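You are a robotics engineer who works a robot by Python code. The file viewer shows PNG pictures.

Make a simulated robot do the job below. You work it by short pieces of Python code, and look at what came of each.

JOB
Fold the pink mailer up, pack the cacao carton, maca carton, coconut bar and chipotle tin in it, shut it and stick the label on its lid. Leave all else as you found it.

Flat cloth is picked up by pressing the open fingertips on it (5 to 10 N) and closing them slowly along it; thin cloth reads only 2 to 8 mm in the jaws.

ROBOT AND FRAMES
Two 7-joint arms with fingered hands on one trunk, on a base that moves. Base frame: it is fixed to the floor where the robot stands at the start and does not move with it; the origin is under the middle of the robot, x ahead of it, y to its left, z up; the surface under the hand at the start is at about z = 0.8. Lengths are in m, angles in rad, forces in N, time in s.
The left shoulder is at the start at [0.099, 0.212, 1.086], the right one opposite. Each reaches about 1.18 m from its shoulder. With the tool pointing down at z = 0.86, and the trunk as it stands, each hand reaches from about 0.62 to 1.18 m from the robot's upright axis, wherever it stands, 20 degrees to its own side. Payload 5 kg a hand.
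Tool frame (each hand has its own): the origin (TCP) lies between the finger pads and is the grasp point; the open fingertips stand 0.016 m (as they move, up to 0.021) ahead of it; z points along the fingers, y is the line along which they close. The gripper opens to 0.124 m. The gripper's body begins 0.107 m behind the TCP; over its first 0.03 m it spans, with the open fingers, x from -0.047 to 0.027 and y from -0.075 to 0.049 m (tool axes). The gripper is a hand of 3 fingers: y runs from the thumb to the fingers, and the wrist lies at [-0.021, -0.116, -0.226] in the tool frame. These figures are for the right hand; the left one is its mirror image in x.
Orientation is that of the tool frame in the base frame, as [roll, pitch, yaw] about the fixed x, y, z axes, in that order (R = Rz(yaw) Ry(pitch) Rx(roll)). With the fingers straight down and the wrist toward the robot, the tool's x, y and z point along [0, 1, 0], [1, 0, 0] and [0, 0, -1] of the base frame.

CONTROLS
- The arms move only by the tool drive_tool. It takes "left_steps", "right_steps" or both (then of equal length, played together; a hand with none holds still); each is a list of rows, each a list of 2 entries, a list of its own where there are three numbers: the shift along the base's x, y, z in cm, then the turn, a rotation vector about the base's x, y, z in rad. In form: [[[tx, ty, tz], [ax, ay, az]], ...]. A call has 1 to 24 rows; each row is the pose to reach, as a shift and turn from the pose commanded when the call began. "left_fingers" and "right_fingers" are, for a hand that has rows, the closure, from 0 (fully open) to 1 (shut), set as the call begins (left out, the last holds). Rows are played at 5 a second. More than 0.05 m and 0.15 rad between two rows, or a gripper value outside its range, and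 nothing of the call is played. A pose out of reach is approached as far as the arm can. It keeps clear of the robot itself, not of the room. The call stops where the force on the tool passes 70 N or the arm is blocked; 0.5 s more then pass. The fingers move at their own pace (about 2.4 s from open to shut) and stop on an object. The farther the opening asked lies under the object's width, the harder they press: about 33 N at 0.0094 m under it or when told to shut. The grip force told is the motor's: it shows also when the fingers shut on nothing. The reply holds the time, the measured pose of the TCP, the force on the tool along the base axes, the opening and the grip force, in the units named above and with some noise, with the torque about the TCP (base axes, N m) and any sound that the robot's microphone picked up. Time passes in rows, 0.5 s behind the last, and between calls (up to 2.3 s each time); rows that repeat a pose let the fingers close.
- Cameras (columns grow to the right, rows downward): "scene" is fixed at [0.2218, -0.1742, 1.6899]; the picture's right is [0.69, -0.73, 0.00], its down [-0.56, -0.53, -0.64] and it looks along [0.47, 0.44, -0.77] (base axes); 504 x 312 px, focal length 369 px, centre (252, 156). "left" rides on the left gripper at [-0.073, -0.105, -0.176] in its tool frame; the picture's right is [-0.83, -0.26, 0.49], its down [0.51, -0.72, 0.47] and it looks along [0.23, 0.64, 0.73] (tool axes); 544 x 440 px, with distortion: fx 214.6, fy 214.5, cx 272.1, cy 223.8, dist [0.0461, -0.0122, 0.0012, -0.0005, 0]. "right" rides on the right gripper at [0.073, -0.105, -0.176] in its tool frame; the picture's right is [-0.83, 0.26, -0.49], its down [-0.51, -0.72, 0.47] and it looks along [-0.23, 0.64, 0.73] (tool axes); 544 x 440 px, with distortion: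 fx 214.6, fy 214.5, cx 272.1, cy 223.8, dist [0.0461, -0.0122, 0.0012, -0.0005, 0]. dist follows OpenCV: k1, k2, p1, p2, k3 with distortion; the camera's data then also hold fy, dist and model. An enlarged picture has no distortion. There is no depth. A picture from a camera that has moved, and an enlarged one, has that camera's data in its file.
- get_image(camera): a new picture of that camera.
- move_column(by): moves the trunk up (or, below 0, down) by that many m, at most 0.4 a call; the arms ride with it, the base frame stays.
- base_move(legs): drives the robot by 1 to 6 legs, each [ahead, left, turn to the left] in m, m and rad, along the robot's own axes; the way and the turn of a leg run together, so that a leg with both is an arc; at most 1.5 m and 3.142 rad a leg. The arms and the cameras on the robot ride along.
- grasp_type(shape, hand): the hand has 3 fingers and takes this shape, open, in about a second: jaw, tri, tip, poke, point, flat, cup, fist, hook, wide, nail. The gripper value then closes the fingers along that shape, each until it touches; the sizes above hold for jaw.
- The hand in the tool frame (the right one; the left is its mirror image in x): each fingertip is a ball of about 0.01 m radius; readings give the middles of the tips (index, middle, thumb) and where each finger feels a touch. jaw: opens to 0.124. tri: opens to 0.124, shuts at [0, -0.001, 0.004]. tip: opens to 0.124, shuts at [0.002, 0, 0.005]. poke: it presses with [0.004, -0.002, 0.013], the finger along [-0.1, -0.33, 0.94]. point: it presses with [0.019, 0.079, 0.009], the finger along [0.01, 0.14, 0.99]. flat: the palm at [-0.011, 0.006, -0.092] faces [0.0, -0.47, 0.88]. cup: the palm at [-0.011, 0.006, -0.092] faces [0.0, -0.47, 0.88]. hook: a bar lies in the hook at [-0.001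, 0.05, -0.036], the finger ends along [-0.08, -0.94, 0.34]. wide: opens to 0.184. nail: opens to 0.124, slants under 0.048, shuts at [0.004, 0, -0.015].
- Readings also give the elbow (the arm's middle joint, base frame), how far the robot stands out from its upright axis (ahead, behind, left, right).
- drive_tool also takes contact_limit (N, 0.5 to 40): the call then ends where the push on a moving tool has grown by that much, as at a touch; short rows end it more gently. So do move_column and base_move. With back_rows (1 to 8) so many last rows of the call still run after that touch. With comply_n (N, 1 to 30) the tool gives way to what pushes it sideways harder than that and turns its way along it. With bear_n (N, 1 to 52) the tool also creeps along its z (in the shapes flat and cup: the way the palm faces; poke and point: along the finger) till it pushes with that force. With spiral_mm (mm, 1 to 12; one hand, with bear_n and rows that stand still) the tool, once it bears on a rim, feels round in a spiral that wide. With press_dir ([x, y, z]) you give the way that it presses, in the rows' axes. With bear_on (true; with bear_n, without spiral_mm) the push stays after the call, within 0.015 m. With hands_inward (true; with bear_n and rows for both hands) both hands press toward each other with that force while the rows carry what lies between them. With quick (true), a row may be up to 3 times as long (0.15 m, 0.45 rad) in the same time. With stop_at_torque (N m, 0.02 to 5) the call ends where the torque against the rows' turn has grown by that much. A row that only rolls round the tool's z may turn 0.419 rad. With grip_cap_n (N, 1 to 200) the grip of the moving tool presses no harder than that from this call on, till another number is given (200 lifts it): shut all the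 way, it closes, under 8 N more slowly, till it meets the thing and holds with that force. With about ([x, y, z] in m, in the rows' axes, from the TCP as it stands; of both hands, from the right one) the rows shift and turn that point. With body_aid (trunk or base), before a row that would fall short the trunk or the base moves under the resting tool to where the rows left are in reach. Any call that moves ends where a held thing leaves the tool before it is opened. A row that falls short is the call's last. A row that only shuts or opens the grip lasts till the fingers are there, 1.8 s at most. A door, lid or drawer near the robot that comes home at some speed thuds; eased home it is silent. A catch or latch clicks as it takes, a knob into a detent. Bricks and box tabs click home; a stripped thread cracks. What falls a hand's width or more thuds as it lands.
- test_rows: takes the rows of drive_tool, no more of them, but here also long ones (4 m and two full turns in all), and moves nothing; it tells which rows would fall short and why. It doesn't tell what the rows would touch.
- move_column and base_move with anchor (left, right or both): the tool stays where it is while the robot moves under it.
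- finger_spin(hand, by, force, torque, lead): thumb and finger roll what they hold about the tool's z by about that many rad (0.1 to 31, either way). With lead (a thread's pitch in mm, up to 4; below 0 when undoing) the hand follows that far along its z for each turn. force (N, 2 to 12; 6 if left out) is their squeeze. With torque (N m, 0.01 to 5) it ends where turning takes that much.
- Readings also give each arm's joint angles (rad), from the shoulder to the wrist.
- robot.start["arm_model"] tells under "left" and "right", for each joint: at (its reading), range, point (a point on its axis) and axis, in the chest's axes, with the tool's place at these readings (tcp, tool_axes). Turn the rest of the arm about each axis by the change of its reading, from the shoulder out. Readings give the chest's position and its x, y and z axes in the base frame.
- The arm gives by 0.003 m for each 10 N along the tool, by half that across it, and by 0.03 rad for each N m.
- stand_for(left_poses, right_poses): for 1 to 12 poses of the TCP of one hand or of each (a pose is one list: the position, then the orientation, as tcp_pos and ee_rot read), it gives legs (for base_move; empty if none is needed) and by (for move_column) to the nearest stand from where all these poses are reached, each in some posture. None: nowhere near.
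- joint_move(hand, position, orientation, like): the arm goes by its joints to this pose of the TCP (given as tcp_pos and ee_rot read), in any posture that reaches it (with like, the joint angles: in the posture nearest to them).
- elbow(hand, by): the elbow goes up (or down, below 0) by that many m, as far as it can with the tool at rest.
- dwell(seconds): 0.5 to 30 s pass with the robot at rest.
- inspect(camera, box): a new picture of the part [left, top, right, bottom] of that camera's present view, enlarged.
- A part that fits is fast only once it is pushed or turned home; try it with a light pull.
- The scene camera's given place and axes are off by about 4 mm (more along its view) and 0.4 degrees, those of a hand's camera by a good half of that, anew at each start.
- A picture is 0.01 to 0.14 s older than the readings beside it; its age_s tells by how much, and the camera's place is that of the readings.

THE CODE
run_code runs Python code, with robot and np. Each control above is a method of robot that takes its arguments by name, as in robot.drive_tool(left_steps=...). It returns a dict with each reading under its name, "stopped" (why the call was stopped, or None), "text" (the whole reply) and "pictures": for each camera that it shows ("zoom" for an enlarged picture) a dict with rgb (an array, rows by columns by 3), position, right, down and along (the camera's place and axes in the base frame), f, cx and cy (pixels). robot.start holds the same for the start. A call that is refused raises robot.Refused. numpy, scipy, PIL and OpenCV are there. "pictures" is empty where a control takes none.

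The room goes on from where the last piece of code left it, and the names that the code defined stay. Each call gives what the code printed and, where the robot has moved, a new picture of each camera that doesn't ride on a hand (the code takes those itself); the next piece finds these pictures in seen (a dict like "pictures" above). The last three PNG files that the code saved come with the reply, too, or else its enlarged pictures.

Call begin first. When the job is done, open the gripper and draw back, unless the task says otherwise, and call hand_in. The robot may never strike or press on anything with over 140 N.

Request:
begin()

```text
The code runs in /workdir/runs/start0.
time_s: 0.0
left_tcp_pos: [0.5748, 0.607, 0.9173]
left_ee_rot: [-3.141, 0.001, 1.571]
left_wrist_force: [-0.4, -0.1, -0.4]
left_wrist_torque: [0.01, -0.01, 0.01]
left_grip_width: 0.1237
left_grasp_force: 0.0
left_shape: jaw
left_fingertips: [[-0.0087, 0.0707, 0.0042], [0.0154, 0.0707, 0.0052], [-0.0001, -0.0722, 0.0017]]
left_joint angles: [0.405, 1.138, 0.721, 2.012, 1.241, -1.515, 0.14]
left_elbow: [0.0834, 0.6571, 0.9057]
right_tcp_pos: [0.7332, 0.0844, 0.9394]
right_ee_rot: [3.141, 0.001, 1.571]
right_wrist_force: [-0.3, 0.0, -0.5]
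right_wrist_torque: [0.02, 0.01, 0.0]
right_grip_width: 0.1234
right_grasp_force: 0.1
right_shape: jaw
right_fingertips: [[0.009, 0.0704, 0.0047], [-0.016, 0.0722, 0.0045], [-0.0004, -0.0721, 0.0017]]
right_joint angles: [2.098, 0.389, -1.283, 1.909, -2.236, 1.744, -1.784]
right_elbow: [0.5577, -0.3597, 1.0472]
trunk travel left (down, up): [-0.275, 0.288]
robot x, y, heading: [0.0006, -0.0021, 0.0]
stands out: [0.829, 0.297, 0.737, 0.44]
chest position: [0.0816, 0.0007, 1.0983]
chest axes: [[0.8074, 0.0, -0.59], [0.0, 1.0, 0.0], [0.59, 0.0, 0.8074]]
at 0 s; pictures: scene
```

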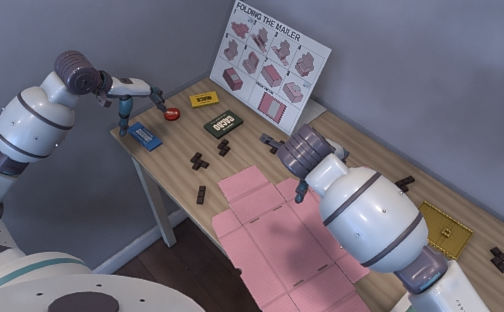

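```python
from PIL import Image
print(robot.start.keys())
print(robot.start['arm_model'])
r=robot.inspect(camera='scene',box=[200,0,340,140])
Image.fromarray(r['pictures']['zoom']['rgb']).save('board.png')
for k,v in r['pictures']['zoom'].items():
    print(k, v if k!='rgb' else v.shape)
for c in ['left','right']:
    r=robot.get_image(camera=c)
    Image.fromarray(r['pictures'][c]['rgb']).save(c+'.png')
```

```text
dict_keys(['stopped', 'text', 'time_s', 'left_tcp_pos', 'left_ee_rot', 'left_wrist_force', 'left_wrist_torque', 'left_grip_width', 'left_grasp_force', 'left_shape', 'left_fingertips', 'left_joint angles', 'left_elbow', 'right_tcp_pos', 'right_ee_rot', 'right_wrist_force', 'right_wrist_torque', 'right_grip_width', 'right_grasp_force', 'right_shape', 'right_fingertips', 'right_joint angles', 'right_elbow', 'trunk travel left (down, up)', 'robot x, y, heading', 'stands out', 'chest position', 'chest axes', 'pictures', 'arm_model'])
{'left': {'at': [0.40544, 1.13883, 0.721, 2.01219, 1.24023, -1.51529, 0.13875], 'range': [[-1.15192, 2.96706], [-0.40143, 2.56563], [-2.56563, 2.56563], [0.03491, 2.51327], [-2.86234, 2.86234], [-2.00713, 2.00713], [-3.00197, 3.00197]], 'point': [[0.02, 0.128, 0.0], [0.02, 0.2117, 0.0], [0.0437, 0.3421, -0.0552], [0.1153, 0.6561, -0.1536], [0.1756, 0.6703, -0.0217], [0.2777, 0.6289, 0.2577], [0.3303, 0.6289, 0.2417]], 'axis': [[0.0, -1.0, 0.0], [0.919, 0.0, 0.3943], [-0.1651, -0.9081, 0.3847], [0.8757, -0.3145, -0.3665], [-0.3398, 0.138, -0.9303], [-0.0402, -0.9904, -0.1322], [-0.9571, 0.0002, 0.2899]], 'slides': [False, False, False, False, False, False, False], 'tcp': [0.5042, 0.6075, 0.1439], 'tool_axes': [[0.0001, 1.0, -0.0002], [0.8075, 0.0, 0.5899], [0.5899, -0.0003, -0.8075]]}, 'right': {'at': [2.09754, 0.38851, -1.28282, 1.90904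, -2.23646, 1.74341, -1.78408], 'range': [[-1.15192, 2.96706], [-0.40143, 2.56563], [-2.56563, 2.56563], [0.03491, 2.51327], [-2.86234, 2.86234], [-2.00713, 2.00713], [-3.00197, 3.00197]], 'point': [[0.02, -0.1279, 0.0], [0.02, -0.2117, 0.0], [0.1348, -0.2661, 0.0668], [0.4089, -0.3611, 0.2379], [0.4233, -0.2273, 0.2941], [0.3921, 0.0618, 0.369], [0.4448, 0.0618, 0.353]], 'axis': [[0.0, -1.0, 0.0], [0.5027, 0.0, -0.8645], [0.8, -0.3789, 0.4652], [-0.575, -0.2628, 0.7748], [-0.1039, 0.9628, 0.2495], [-0.2832, 0.2118, -0.9354], [0.9571, 0.0, -0.2897]], 'slides': [False, False, False, False, False, False, False], 'tcp': [0.6187, 0.0831, 0.2552], 'tool_axes': [[0.0, 1.0, 0.0], [0.8074, -0.0001, 0.59], [0.59, 0.0, -0.8074]]}}
position [ 0.2218 -0.1742  1.6899]
right [ 0.6868 -0.7269  0.    ]
down [-0.558  -0.5272 -0.6409]
along [ 0.4659  0.4402 -0.7676]
f 821.7
cx 211.9
cy 347.7
age_s 0.074
rgb (312, 504, 3)
at 0 s; pictures: board.png, left.png, right.png
```

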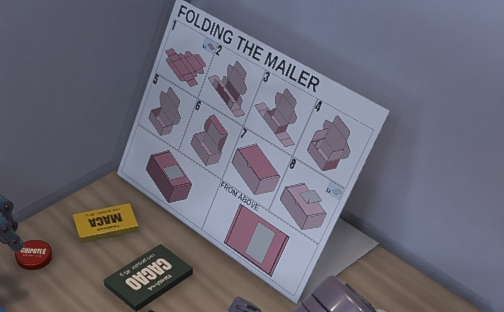

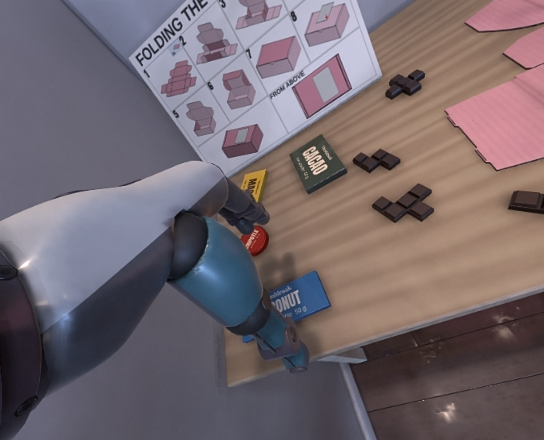

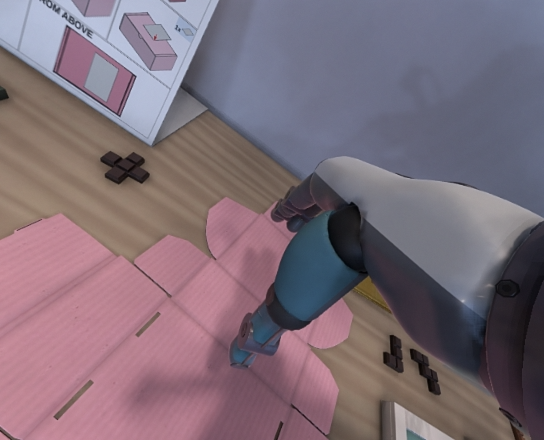

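```python
def zoom(cam,box,name):
    r=robot.inspect(camera=cam,box=box)
    p=r['pictures']['zoom']
    im=Image.fromarray(p['rgb'])
    im.save(name)
    return p
def up(name,s=2):
    im=Image.open(name); im=im.resize((im.width*s,im.height*s),Image.LANCZOS); im.save(name)
p=zoom('left',[130,20,270,130],'b1.png');up('b1.png')
p=zoom('left',[220,0,370,110],'b2.png');up('b2.png')
p=zoom('left',[200,50,380,180],'b3.png');up('b3.png')
```

```text
at 0 s; pictures: b1.png, b2.png, b3.png
```

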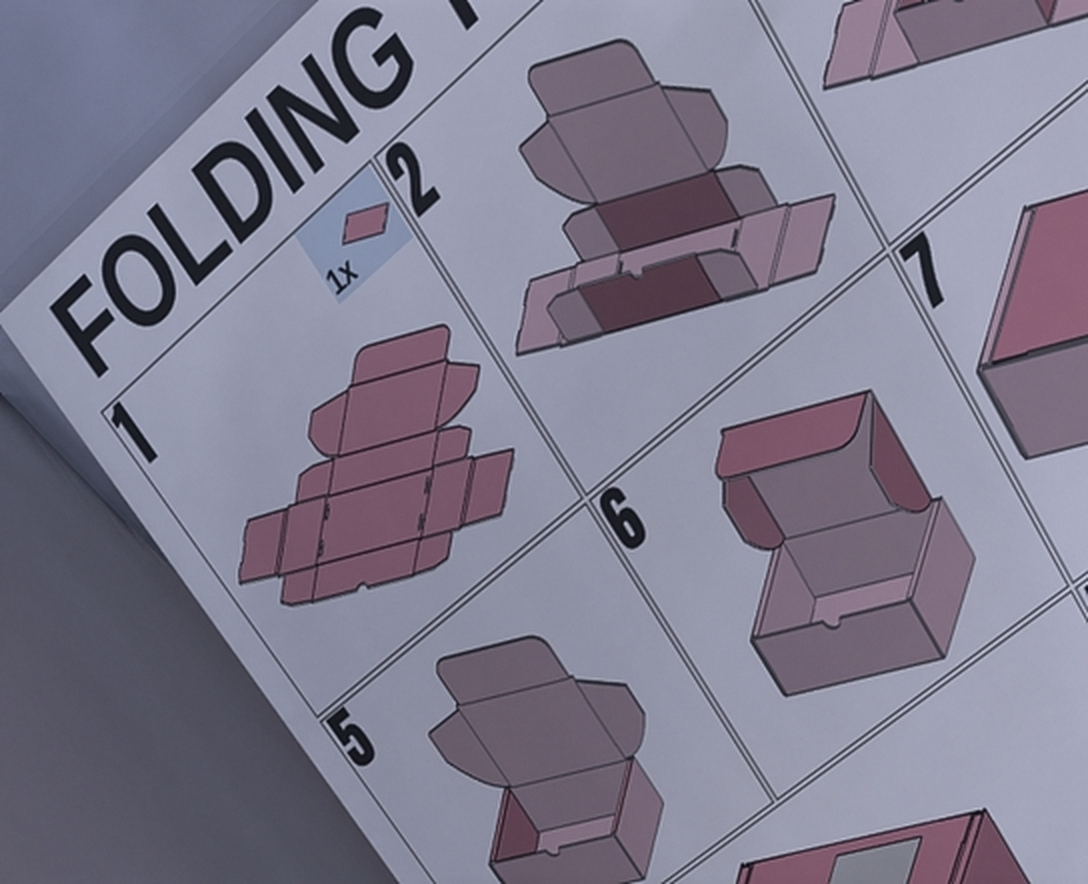

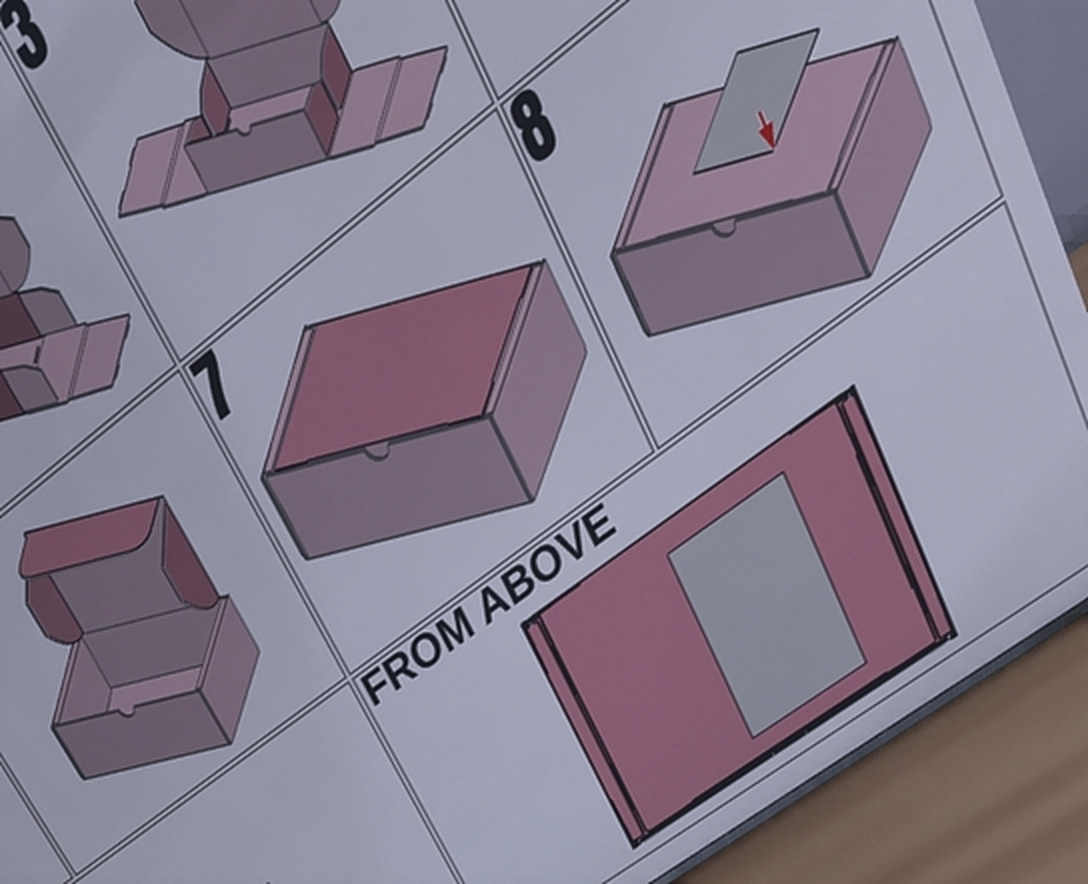

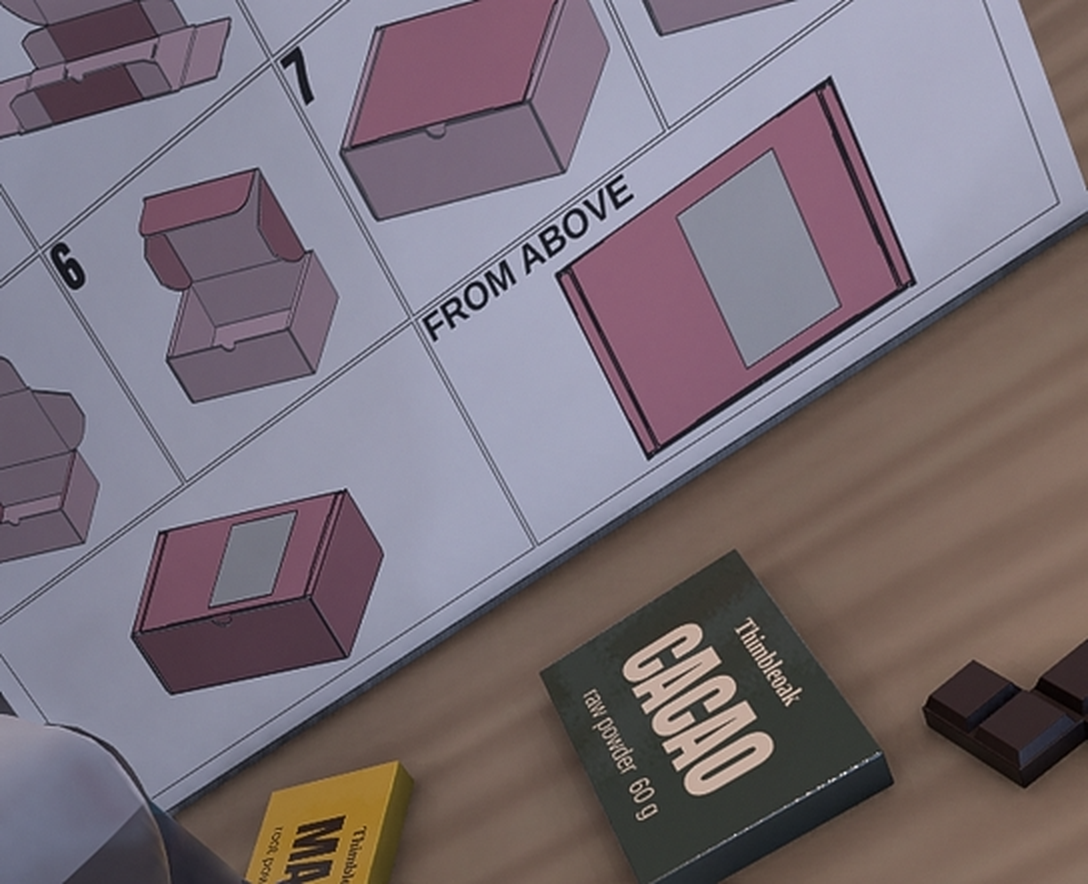

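```python
p=zoom('scene',[240,15,330,90],'b1.png');up('b1.png')
p=zoom('scene',[190,150,400,312],'b2.png');up('b2.png')
p=zoom('right',[330,280,544,440],'b3.png');up('b3.png')
print(robot.start['text'])
```

```text
time_s: 0.0
left_tcp_pos: [0.5748, 0.607, 0.9173]
left_ee_rot: [-3.141, 0.001, 1.571]
left_wrist_force: [-0.4, -0.1, -0.4]
left_wrist_torque: [0.01, -0.01, 0.01]
left_grip_width: 0.1237
left_grasp_force: 0.0
left_shape: jaw
left_fingertips: [[-0.0087, 0.0707, 0.0042], [0.0154, 0.0707, 0.0052], [-0.0001, -0.0722, 0.0017]]
left_joint angles: [0.405, 1.138, 0.721, 2.012, 1.241, -1.515, 0.14]
left_elbow: [0.0834, 0.6571, 0.9057]
right_tcp_pos: [0.7332, 0.0844, 0.9394]
right_ee_rot: [3.141, 0.001, 1.571]
right_wrist_force: [-0.3, 0.0, -0.5]
right_wrist_torque: [0.02, 0.01, 0.0]
right_grip_width: 0.1234
right_grasp_force: 0.1
right_shape: jaw
right_fingertips: [[0.009, 0.0704, 0.0047], [-0.016, 0.0722, 0.0045], [-0.0004, -0.0721, 0.0017]]
right_joint angles: [2.098, 0.389, -1.283, 1.909, -2.236, 1.744, -1.784]
right_elbow: [0.5577, -0.3597, 1.0472]
trunk travel left (down, up): [-0.275, 0.288]
robot x, y, heading: [0.0006, -0.0021, 0.0]
stands out: [0.829, 0.297, 0.737, 0.44]
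chest position: [0.0816, 0.0007, 1.0983]
chest axes: [[0.8074, 0.0, -0.59], [0.0, 1.0, 0.0], [0.59, 0.0, 0.8074]]
at 0 s; pictures: b1.png, b2.png, b3.png
```

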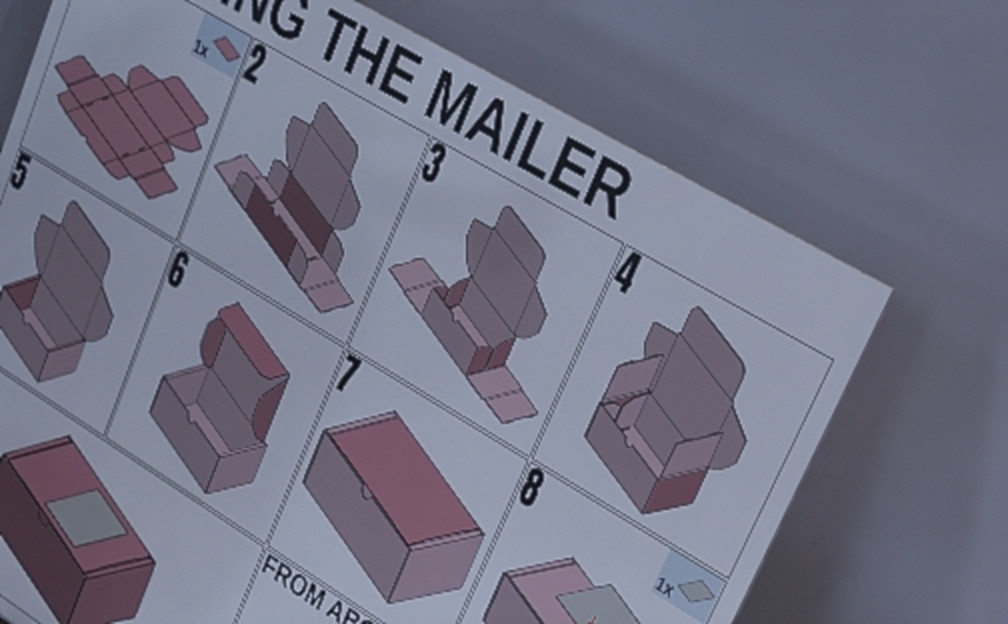

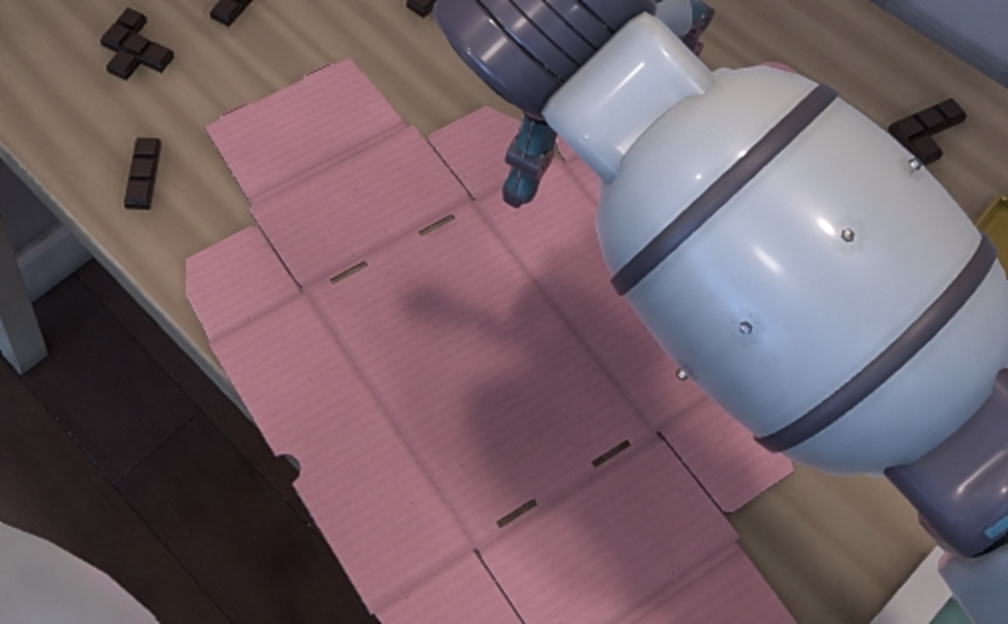

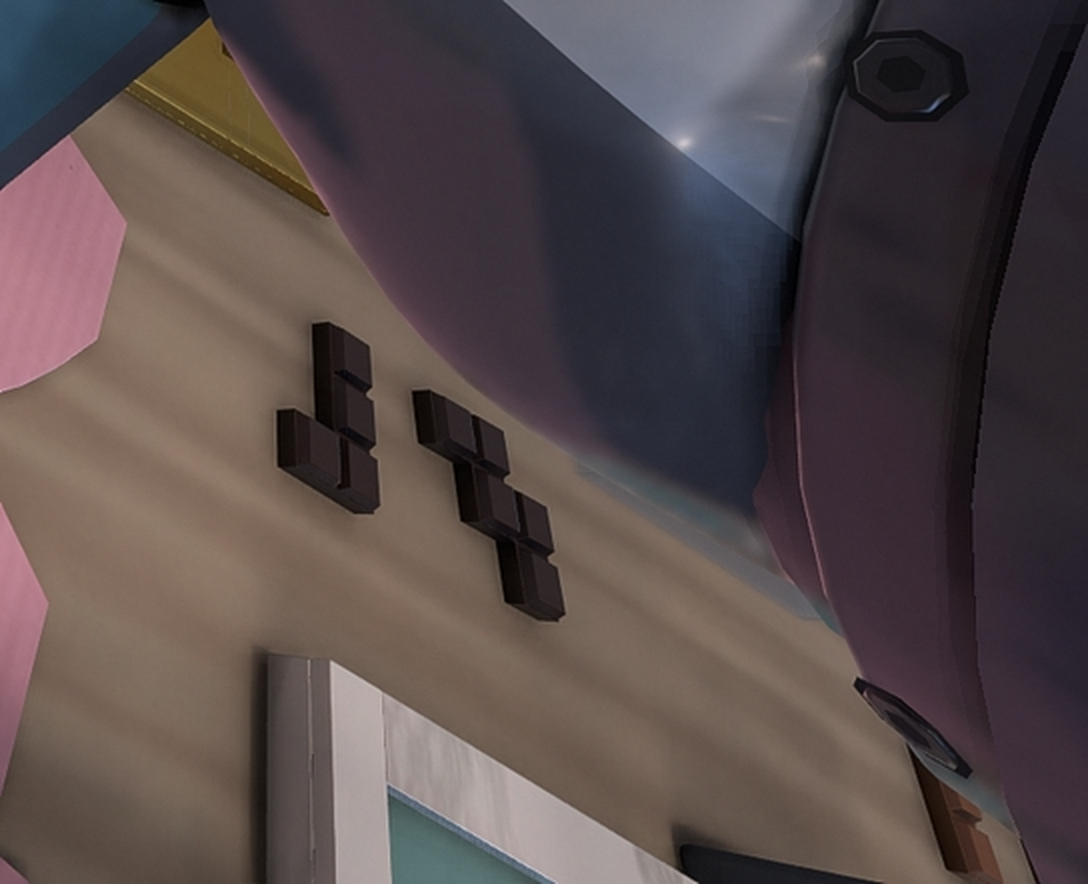

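```python
from scipy.spatial.transform import Rotation as Rot, Slerp
import cv2, time
np.set_printoptions(precision=4,suppress=True,linewidth=160)
S={'r':robot.start}
def upd(r):
    if 'left_tcp_pos' in r: S['r']=r
    return r
def pose(h):
    r=S['r']; return np.array(r[h+'_tcp_pos']), Rot.from_euler('xyz',r[h+'_ee_rot'])
def brief(r=None,hs=('left','right')):
    r=r or S['r']
    print('t',r.get('time_s'),'stopped:',r.get('stopped'))
    for h in hs:
        print(' ',h,r[h+'_tcp_pos'],r[h+'_ee_rot'],'F',r[h+'_wrist_force'],'w',r[h+'_grip_width'],'g',r[h+'_grasp_force'])
    std=('time_s','left_tcp','left_ee','left_wrist','left_grip','left_grasp','left_shape','left_fingertips','left_joint','left_elbow','right_tcp','right_ee','right_wrist','right_grip','right_grasp','right_shape','right_fingertips','right_joint','right_elbow','trunk travel','robot x','stands out','chest ')
    for l in r['text'].split('\n'):
        if not l.startswith(std): print('   *',l)
def rows_to(p0,R0,wps,n):
    # wps: list of (p,R); n: rows per segment
    rows=[];pp,RR=p0,R0
    for (p,R),k in zip(wps,n):
        d=(R*RR.inv()).as_rotvec()
        for i in range(1,k+1):
            f=i/k
            pi=pp+(p-pp)*f; Ri=Rot.from_rotvec(d*f)*RR
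            rows.append((pi,Ri))
        pp,RR=p,R
    return rows
def rel(rows,p0,R0):
    return [[[float(x) for x in (p-p0)*100],[float(x) for x in (R*R0.inv()).as_rotvec()]] for p,R in rows]
def nrows(p0,R0,p,R,step,astep):
    return max(1,int(np.ceil(max(np.linalg.norm(p-p0)/step,(R*R0.inv()).magnitude()/astep)-1e-6)))
def go(left=None,right=None,step=0.04,astep=0.12,lf=None,rf=None,quiet=False,**kw):
    """left/right: (p,R) or list of (p,R); None entries keep"""
    tg={}
    for h,t in (('left',left),('right',right)):
        if t is None: continue
        if isinstance(t,tuple): t=[t]
        p0,R0=pose(h); L=[];pp,RR=p0,R0
        for p,R in t:
            pp=np.array(p,float) if p is not None else pp; RR=R if R is not None else RR
            L.append((pp,RR))
        tg[h]=L
    nseg=len(list(tg.values())[0])
    ns=[]
    for s in range(nseg):
        m=1
        for h in tg:
            a=pose(h) if s==0 else tg[h][s-1]
            m=max(m,nrows(a[0],a[1],*tg[h][s],step,astep))
        ns.append(m)
    rows={h:rows_to(*pose(h),tg[h],ns) for h in tg}
    N=sum(ns); base={h:pose(h) for h in tg}
    i=0
    while i<N:
        a=dict(kw)
        for h in tg:
            a[h+'_steps']=rel(rows[h][i:i+24],*base[h])
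            base[h]=rows[h][min(i+24,N)-1]
        if lf is not None: a['left_fingers']=lf
        if rf is not None: a['right_fingers']=rf
        r=upd(robot.drive_tool(**a))
        i+=24
        if r['stopped']: break
    if not quiet: brief(r,list(tg))
    return r
def test(left=None,right=None):
    a={}
    for h,t in (('left',left),('right',right)):
        if t is None: continue
        if isinstance(t,tuple): t=[t]
        a[h+'_steps']=rel([(np.array(p,float),R) for p,R in t],*pose(h))
    r=robot.test_rows(**a); print(r['text']); return r
def pic(c,name=None,s=2):
    r=robot.get_image(camera=c); p=r['pictures'][c]
    if name:
        im=Image.fromarray(p['rgb']); im=im.resize((int(im.width*s),int(im.height*s)),Image.LANCZOS); im.save(name)
    return p
def zoom(cam,box,name=None,s=2):
    r=robot.inspect(camera=cam,box=[int(b) for b in box]); p=r['pictures']['zoom']
    if name:
        im=Image.fromarray(p['rgb']); im=im.resize((int(im.width*s),int(im.height*s)),Image.LANCZOS); im.save(name)
    return p
def camK(p):
    K=np.array([[p['f'],0,p['cx']],[0,p.get('fy',p['f']),p['cy']],[0,0,1.]])
    d=np.array(p['dist'],float) if p.get('dist') is not None else np.zeros(5)
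    M=np.array([p['right'],p['down'],p['along']],float)
    return K,d,M,np.array(p['position'],float)
def ray(p,uv):
    K,d,M,c=camK(p)
    x=cv2.undistortPoints(np.array(uv,float).reshape(-1,1,2),K,d).reshape(-1,2)
    v=np.c_[x,np.ones(len(x))]@M
    return c,v/np.linalg.norm(v,axis=1,keepdims=True)
def onz(p,uv,z=0.8):
    c,v=ray(p,uv); return c+v*((z-c[2])/v[:,2:3])
def proj(p,P):
    K,d,M,c=camK(p)
    X=(np.array(P,float).reshape(-1,3)-c)@M.T
    uv,_=cv2.projectPoints(X,np.zeros(3),np.zeros(3),K,d)
    return uv.reshape(-1,2)
def tri(obs):
    A=np.zeros((3,3));b=np.zeros(3)
    for p,uv in obs:
        c,v=ray(p,[uv]);v=v[0];Q=np.eye(3)-np.outer(v,v);A+=Q;b+=Q@c
    X=np.linalg.solve(A,b)
    return X,[float(np.linalg.norm(proj(p,X)[0]-uv)) for p,uv in obs]
RD=Rot.from_euler('xyz',[np.pi,0,np.pi/2])
def RZ(a): return Rot.from_euler('z',a,degrees=True)
def RX(a): return Rot.from_euler('x',a,degrees=True)
def RY(a): return Rot.from_euler('y',a,degrees=True)
test(right=([0.73,-0.35,1.1],RD))
go(right=[([0.733,0.084,1.05],RD),([0.73,-0.35,1.1],RD)])
pr=pic('right','r.png')
```

```text
every row is in reach
right fingertips at the last pose, as now bent (base frame): [[0.801, -0.342, 1.096], [0.802, -0.367, 1.095], [0.658, -0.351, 1.098]]
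t 3.5 stopped: None
  right [0.7292, -0.351, 1.0993] [3.141, 0.001, 1.573] F [0.9, -0.1, -0.1] w 0.1237 g 0.2
   * right joints allow a turn about the tool's z of: [1.571, -0.524]
at 3 s; pictures: scene, r.png
```

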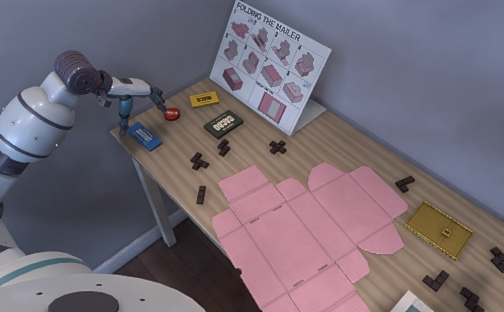

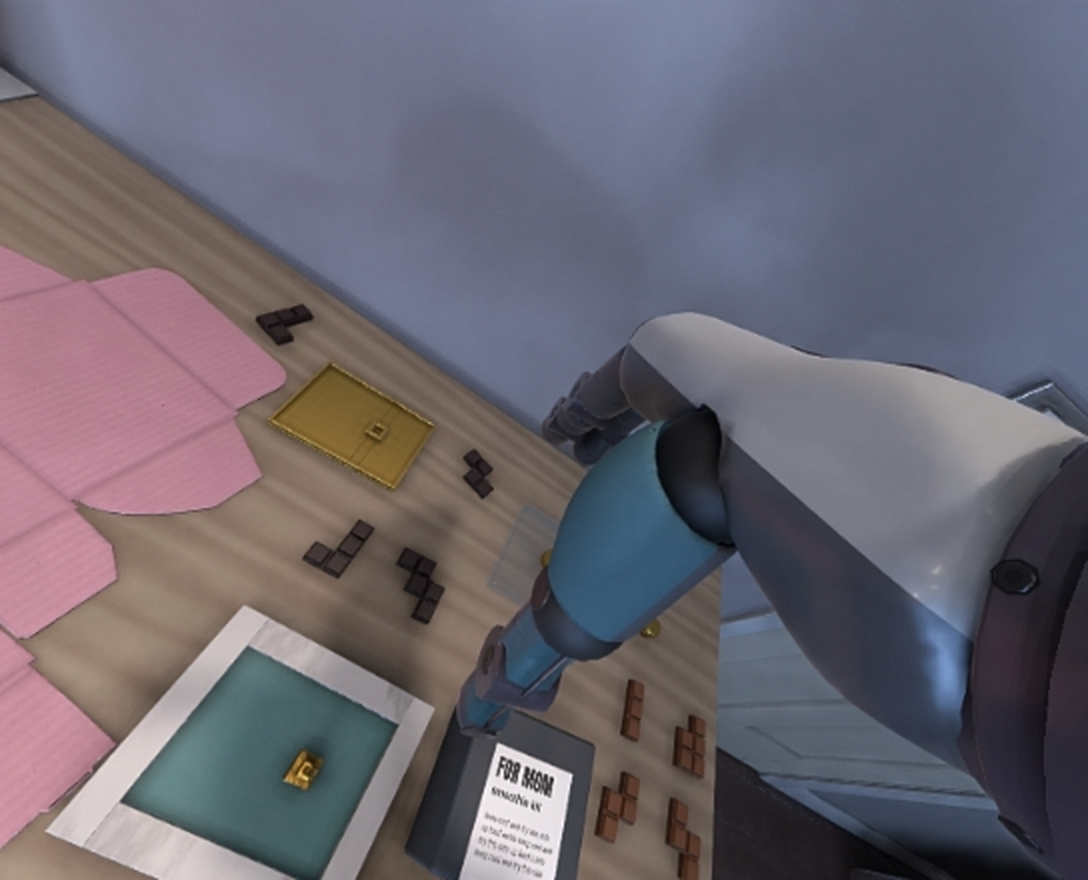

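```python
ps0=pic('scene')
z1=zoom('scene',[200,150,340,260],'z1.png')
z2=zoom('scene',[290,150,430,280],'z2.png')
z3=zoom('scene',[220,220,380,312],'z3.png')
```

```text
at 3 s; pictures: z1.png, z2.png, z3.png
```

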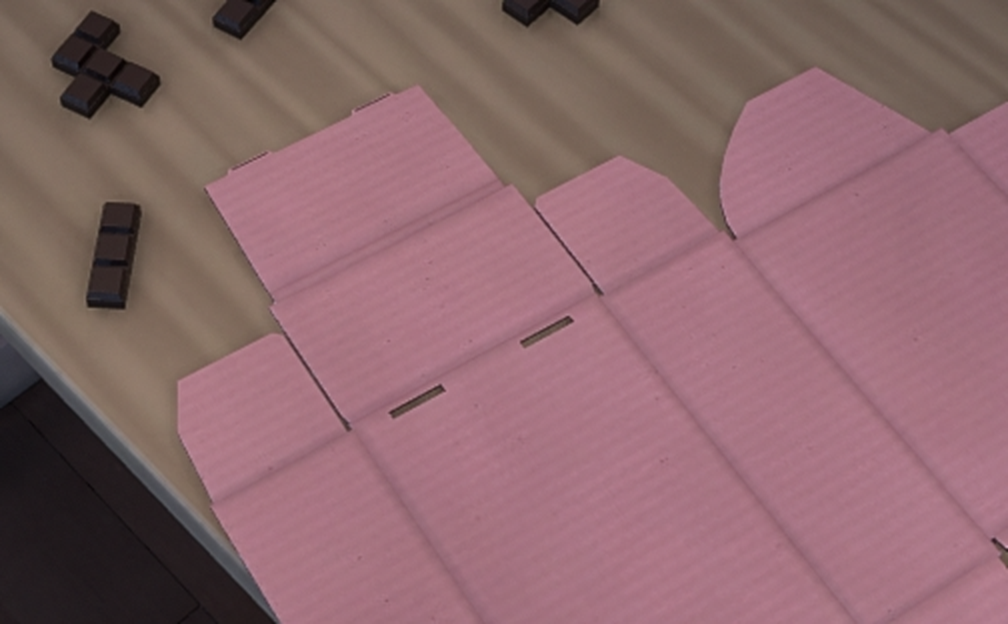

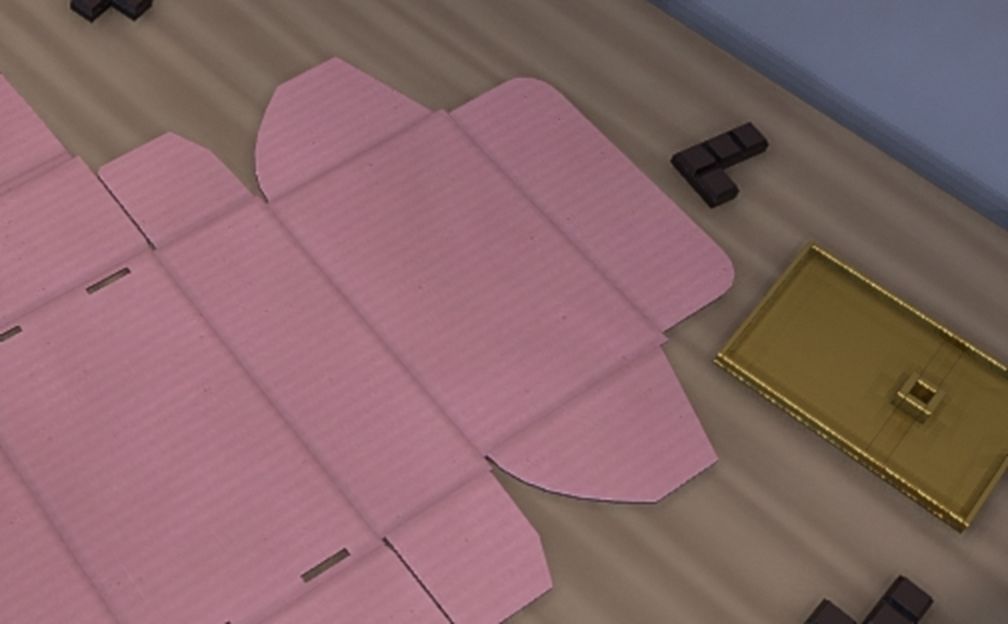

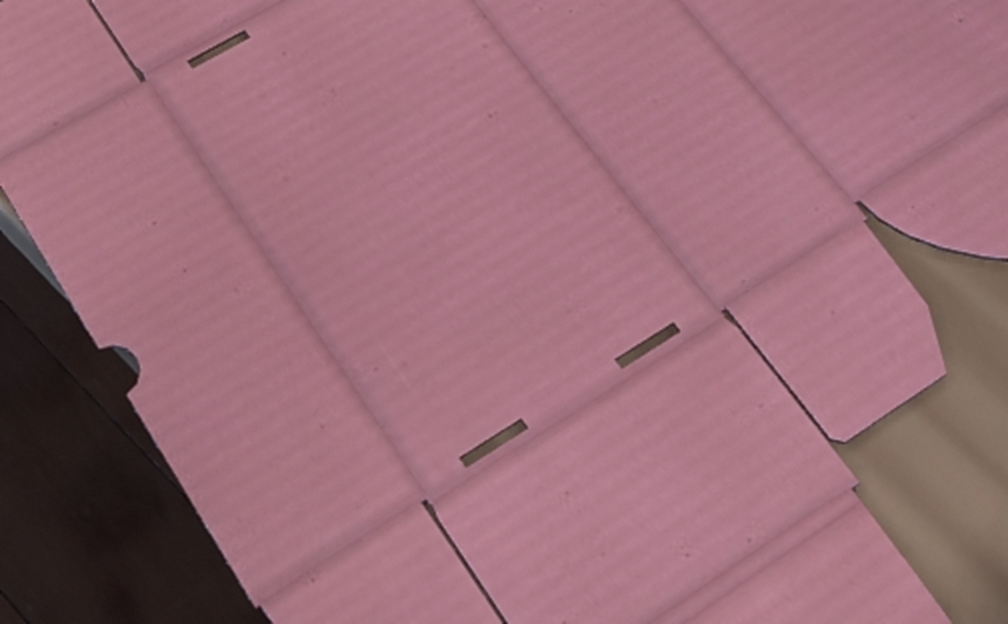

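```python
def ortho(pics,x0,x1,y0,y1,z=0.8,res=0.0007,name=None,grid=0.05):
    # image: up = +x, left = +y
    xs=np.arange(x1,x0,-res); ys=np.arange(y1,y0,-res)
    Y,X=np.meshgrid(ys,xs)
    P=np.stack([X,Y,np.full_like(X,z)],-1).reshape(-1,3)
    out=np.zeros((len(xs),len(ys),3),np.uint8)
    for p in pics:
        K,d,M,c=camK(p)
        Xc=(P-c)@M.T
        xn=Xc[:,0]/Xc[:,2]; yn=Xc[:,1]/Xc[:,2]; r2=xn**2+yn**2
        k=1+d[0]*r2+d[1]*r2**2
        xd=xn*k+2*d[2]*xn*yn+d[3]*(r2+2*xn**2); yd=yn*k+d[2]*(r2+2*yn**2)+2*d[3]*xn*yn
        u=(K[0,0]*xd+K[0,2]).reshape(X.shape).astype(np.float32); v=(K[1,1]*yd+K[1,2]).reshape(X.shape).astype(np.float32)
        H,W=p['rgb'].shape[:2]
        ok=(u>=0)&(u<=W-1)&(v>=0)&(v<=H-1)&(Xc[:,2].reshape(X.shape)>0)&(r2.reshape(X.shape)<3.2)
        im=cv2.remap(np.ascontiguousarray(p['rgb']),u,v,cv2.INTER_CUBIC)
        out[ok]=im[ok]
    if grid:
        o=out.copy()
        for gx in np.arange(np.ceil(x0/grid)*grid,x1,grid):
            v=int(round((x1-gx)/res)); cv2.line(o,(0,v),(out.shape[1],v),(255,255,255),1); cv2.putText(out,'%.2f'%gx,(2,v-2),0,0.4,(0,255,255),1);cv2.putText(o,'%.2f'%gx,(2,v-2),0,0.4,(0,255,255),1)
        for gy in np.arange(np.ceil(y0/grid)*grid,y1,grid):
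            u=int(round((y1-gy)/res)); cv2.line(o,(u,0),(u,out.shape[0]),(255,255,255),1); cv2.putText(out,'%.2f'%gy,(u+2,12),0,0.4,(0,255,255),1);cv2.putText(o,'%.2f'%gy,(u+2,12),0,0.4,(0,255,255),1)
        out=cv2.addWeighted(out,0.8,o,0.2,0)
    if name: Image.fromarray(out).save(name)
    return out
o=ortho([pr,ps0,z1,z2,z3],0.35,1.15,-0.75,0.8,res=0.0011,name='o.png',grid=0.1)
for p,pts in ((z1,[(349,428),(600,292),(213,505),(178,381),(272,333),(273,304),(513,185),(205,188),(418,85),(735,238),(537,200),(621,156),(815,67),(941,129)]),(z2,[(443,110),(666,337),(487,457),(385,540),(520,78),(734,272),(717,460),(657,502)]),(z3,[(143,78),(426,502),(725,311),(858,203),(258,607),(857,486),(138,372)])):
    P=onz(p,np.array(pts)/2-0.25,0.802)
    for a,b in zip(pts,P): print(a,b)
```

```text
(349, 428) [0.5651 0.1852 0.802 ]
(600, 292) [0.7065 0.1474 0.802 ]
(213, 505) [0.4927 0.2031 0.802 ]
(178, 381) [0.5265 0.2636 0.802 ]
(272, 333) [0.5768 0.2498 0.802 ]
(273, 304) [0.5889 0.2615 0.802 ]
(513, 185) [0.726  0.2228 0.802 ]
(205, 188) [0.6144 0.3382 0.802 ]
(418, 85) [0.7406 0.3043 0.802 ]
(735, 238) [0.779  0.1182 0.802 ]
(537, 200) [0.7274 0.2074 0.802 ]
(621, 156) [0.7793 0.1938 0.802 ]
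(815, 67) [0.8987 0.1553 0.802 ]
(941, 129) [0.9102 0.0812 0.802 ]
(443, 110) [0.9102 0.0804 0.802 ]
(666, 337) [ 0.8609 -0.1042  0.802 ]
(487, 457) [ 0.7275 -0.0712  0.802 ]
(385, 540) [ 0.6503 -0.0584  0.802 ]
(520, 78) [0.9655 0.0592 0.802 ]
(734, 272) [ 0.9272 -0.1112  0.802 ]
(717, 460) [ 0.8118 -0.163   0.802 ]
(657, 502) [ 0.7677 -0.1517  0.802 ]
(143, 78) [0.5654 0.1854 0.802 ]
(426, 502) [ 0.5093 -0.0197  0.802 ]
(725, 311) [ 0.6504 -0.058   0.802 ]
(858, 203) [ 0.7271 -0.0707  0.802 ]
(258, 607) [0.4369 0.0007 0.802 ]
(857, 486) [ 0.6271 -0.1355  0.802 ]
(138, 372) [0.4706 0.0956 0.802 ]
at 3 s; pictures: o.png
```

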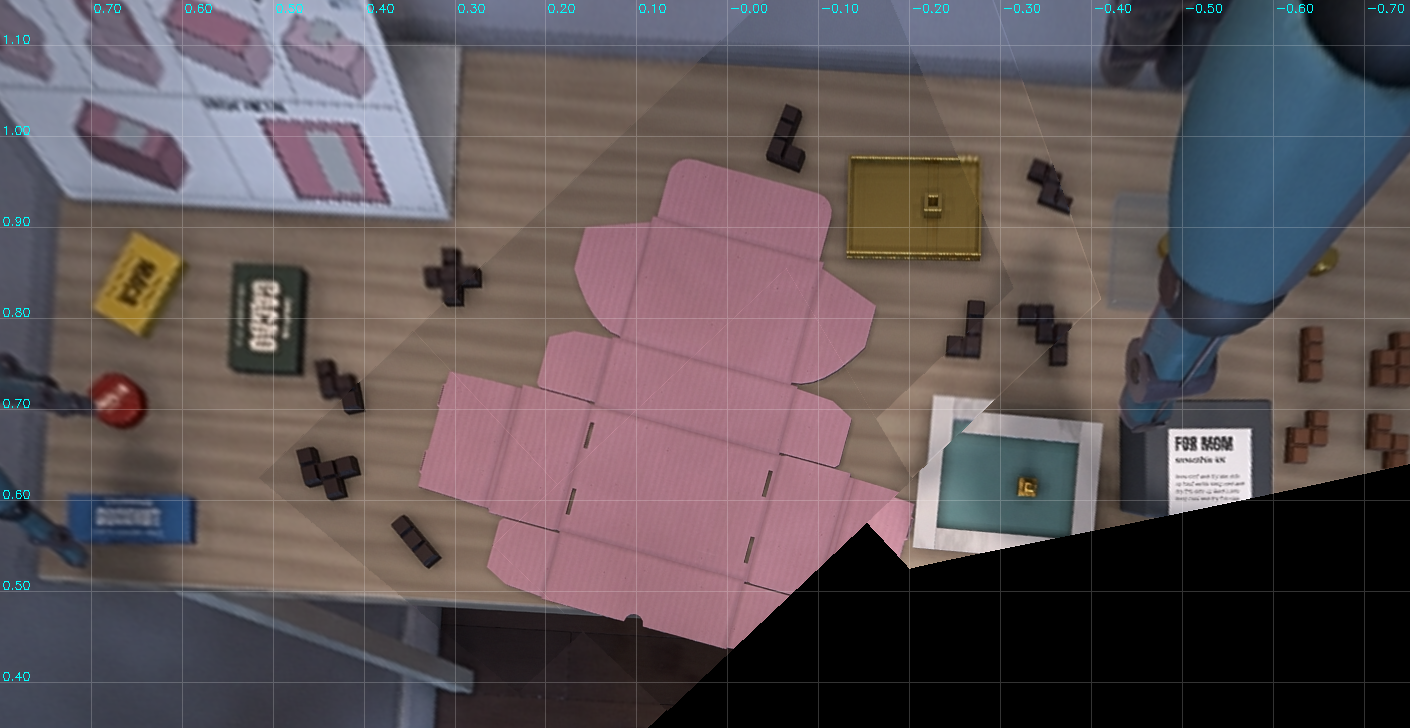

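```python
test(right=([0.55,-0.55,1.05],RD))
go(right=[([0.55,-0.55,1.05],RD)])
pr2=pic('right','r.png')
o=ortho([pr2],0.35,1.15,-0.95,0.1,res=0.001,name='o.png',grid=0.1)
```

```text
every row is in reach
right fingertips at the last pose, as now bent (base frame): [[0.621, -0.541, 1.046], [0.622, -0.566, 1.045], [0.478, -0.55, 1.048]]
t 5.4 stopped: None
  right [0.5495, -0.5488, 1.0489] [3.141, 0.001, 1.571] F [0.3, 0.0, -0.5] w 0.1238 g 0.0
   * right joints allow a turn about the tool's z of: [1.047, -0.175]
at 5 s; pictures: scene, r.png, o.png
```

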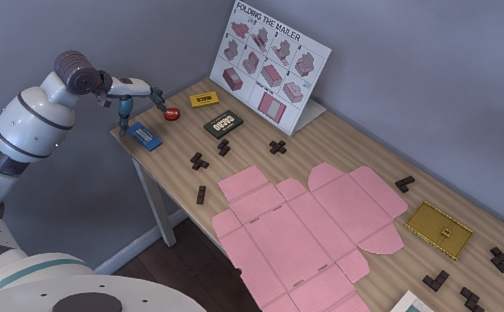

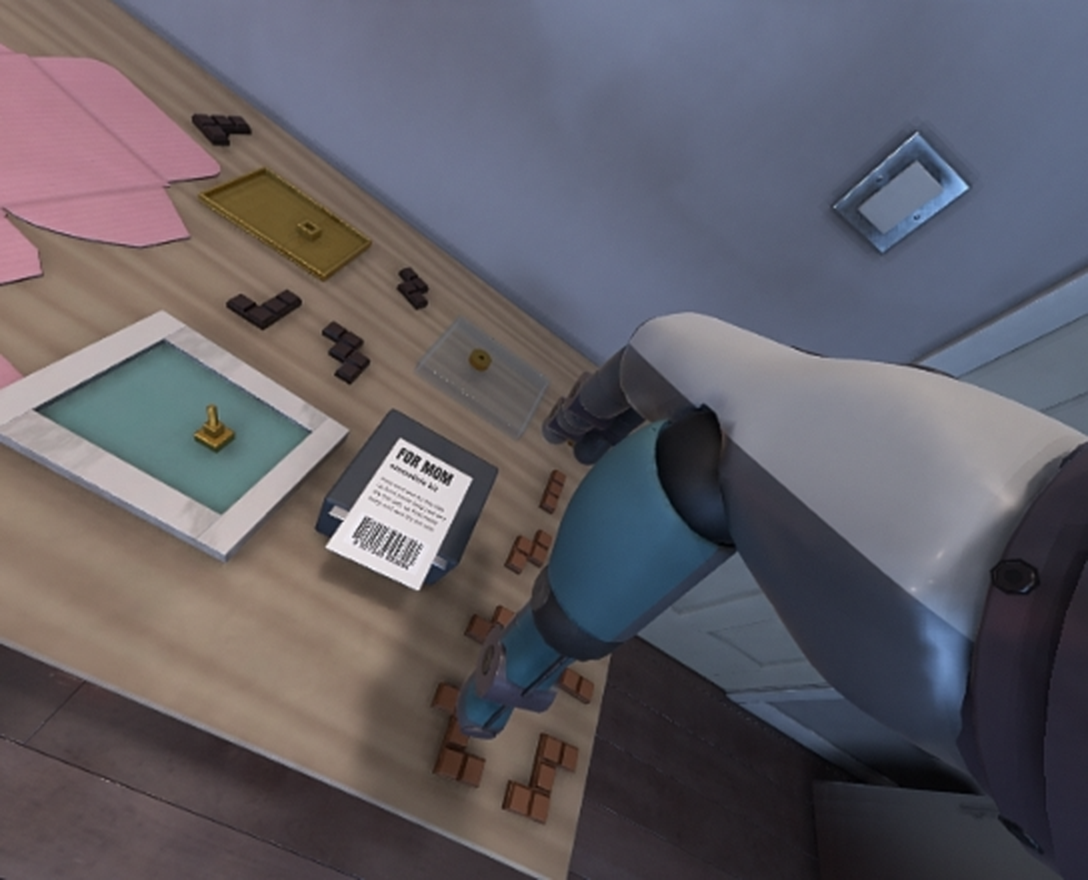

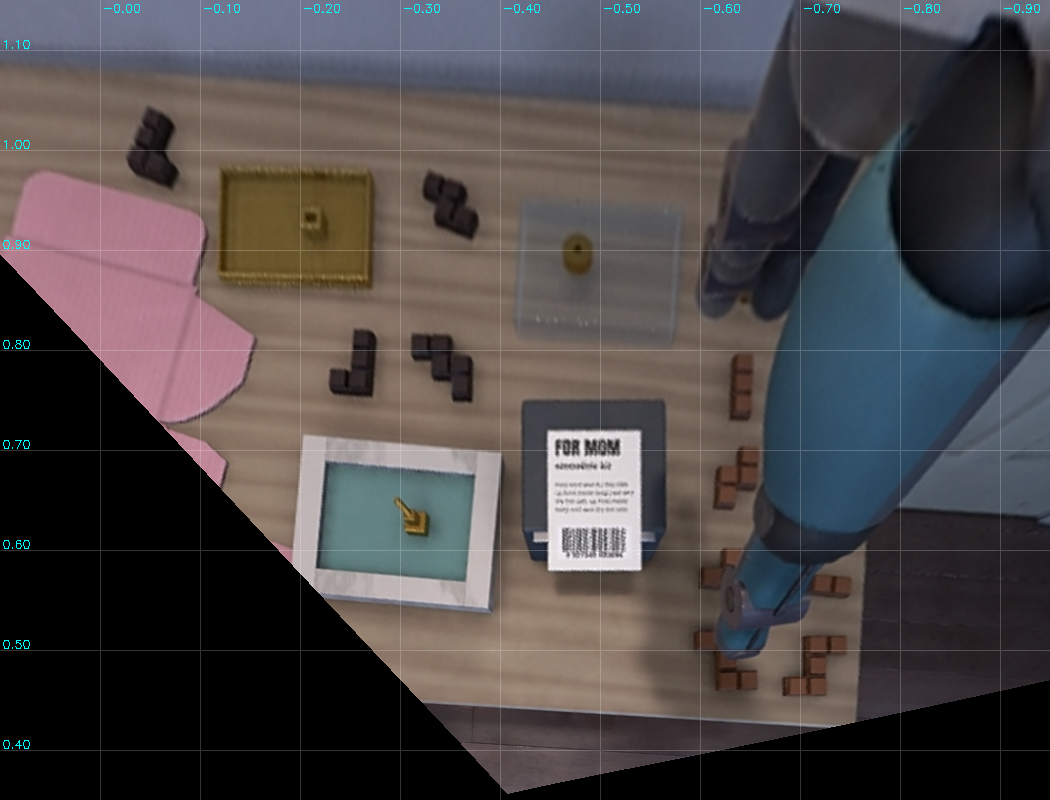

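```python
def Rxyz(x=None,y=None,z=None):
    n=lambda v: np.array(v,float)/np.linalg.norm(v)
    if z is not None and y is not None:
        z=n(z); y=n(np.array(y)-np.dot(y,z)*z); x=np.cross(y,z)
    elif z is not None:
        z=n(z); x=n(np.array(x)-np.dot(x,z)*z); y=np.cross(z,x)
    else:
        x=n(x); y=n(np.array(y)-np.dot(y,x)*x); z=np.cross(x,y)
    return Rot.from_matrix(np.c_[x,y,z])
pc=np.array(ps0['position']); P=np.array([0.68,0.08,1.15])
xx=(pc-np.array([0.64,0.03,1.12])); 
Rv=Rxyz(x=xx,y=[0.8,0.1,0.5])
print(Rv.as_matrix())
test(right=[([0.65,-0.3,1.15],RD),(P,RD),(P,Rv)])
```

```text
[[-0.5684  0.7902 -0.2291]
 [-0.2775  0.078   0.9575]
 [ 0.7746  0.6078  0.175 ]]
every row is in reach
right fingertips at the last pose, as now bent (base frame): [[0.731, 0.086, 1.202], [0.746, 0.094, 1.184], [0.624, 0.075, 1.108]]
at 5 s; pictures: scene
```

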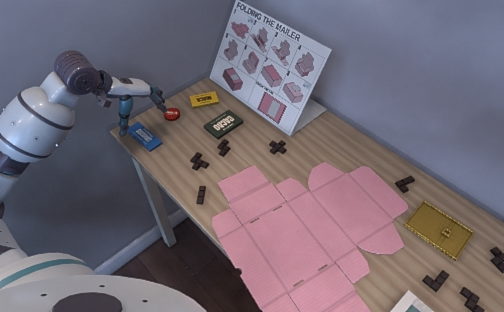

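```python
go(right=[([0.65,-0.3,1.15],RD),(P,RD),(P,Rv)])
def toolview(p,h,x=0.0,res=0.0006,yr=(-0.16,0.15),zr=(-0.26,0.04),txt=''):
    p0,R=pose(h)
    ys=np.arange(yr[0],yr[1],res); zs=np.arange(zr[0],zr[1],res)
    Y,Z=np.meshgrid(ys,zs)
    T=np.stack([np.full_like(Y,x),Y,Z],-1).reshape(-1,3)
    uv=proj(p,R.apply(T)+p0).astype(np.float32)
    out=cv2.remap(np.ascontiguousarray(p['rgb']),uv[:,0].reshape(Y.shape),uv[:,1].reshape(Y.shape),cv2.INTER_CUBIC)
    o=out.copy()
    for g in np.arange(-0.3,0.3,0.02):
        u=int(round((g-yr[0])/res)); v=int(round((g-zr[0])/res))
        col=(255,255,0) if abs(g)<1e-6 else (255,255,255)
        cv2.line(o,(u,0),(u,9999),col,1); cv2.line(o,(0,v),(9999,v),col,1)
        for im in (o,out):
            cv2.putText(im,'%d'%round(g*100),(u+1,10),0,0.35,(0,255,0),1); cv2.putText(im,'%d'%round(g*100),(1,v-1),0,0.35,(0,255,0),1)
    out=cv2.addWeighted(out,0.75,o,0.25,0)
    for t in S['r'][h+'_fingertips']:
        cv2.circle(out,(int((t[1]-yr[0])/res),int((t[2]-zr[0])/res)),int(0.01/res),(255,0,0),1)
    cv2.putText(out,txt,(30,40),0,0.7,(255,255,0),2)
    return out
def fing(h,c,n=1,**kw):
    r=upd(robot.drive_tool(**{h+'_steps':[[[0,0,0],[0,0,0]]]*n,h+'_fingers':c},**kw)); return r
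def shape(h,s):
    r=upd(robot.grasp_type(shape=s,hand=h)); return r
ps=pic('scene')
uv=proj(ps,pose('right')[1].apply([0,0,-0.1])+pose('right')[0])[0]; print(uv)
HB=[uv[0]-130,max(0,uv[1]-115),uv[0]+130,min(312,uv[1]+115)]
views={}
def snap(tag):
    p=zoom('scene',HB); views[tag]=toolview(p,'right',txt=tag); print(tag,S['r']['right_fingertips'],S['r']['right_grip_width'])
snap('jaw0'); fing('right',0.5); snap('jaw.5'); fing('right',1); snap('jaw1')
Image.fromarray(np.hstack([views[k] for k in ('jaw0','jaw.5','jaw1')])).save('h1.png')
```

```text
t 14.2 stopped: None
  right [0.681, 0.0779, 1.1522] [1.29, -0.887, -2.68] F [-0.1, 0.9, -0.5] w 0.1238 g 0.0
   * right joints allow a turn about the tool's z of: [6.283, -2.094]
[363.5316 158.0192]
jaw0 [[0.009, 0.0704, 0.0047], [-0.016, 0.0722, 0.0045], [-0.0004, -0.0721, 0.0017]] 0.1238
jaw.5 [[0.0083, 0.0406, 0.0049], [-0.0149, 0.0394, 0.005], [-0.0001, -0.0419, 0.0035]] 0.0618
jaw1 [[0.0077, 0.0047, 0.0051], [-0.0149, 0.0022, 0.0033], [-0.0001, -0.0072, 0.0032]] 0.0002
at 19 s; pictures: scene, h1.png
```

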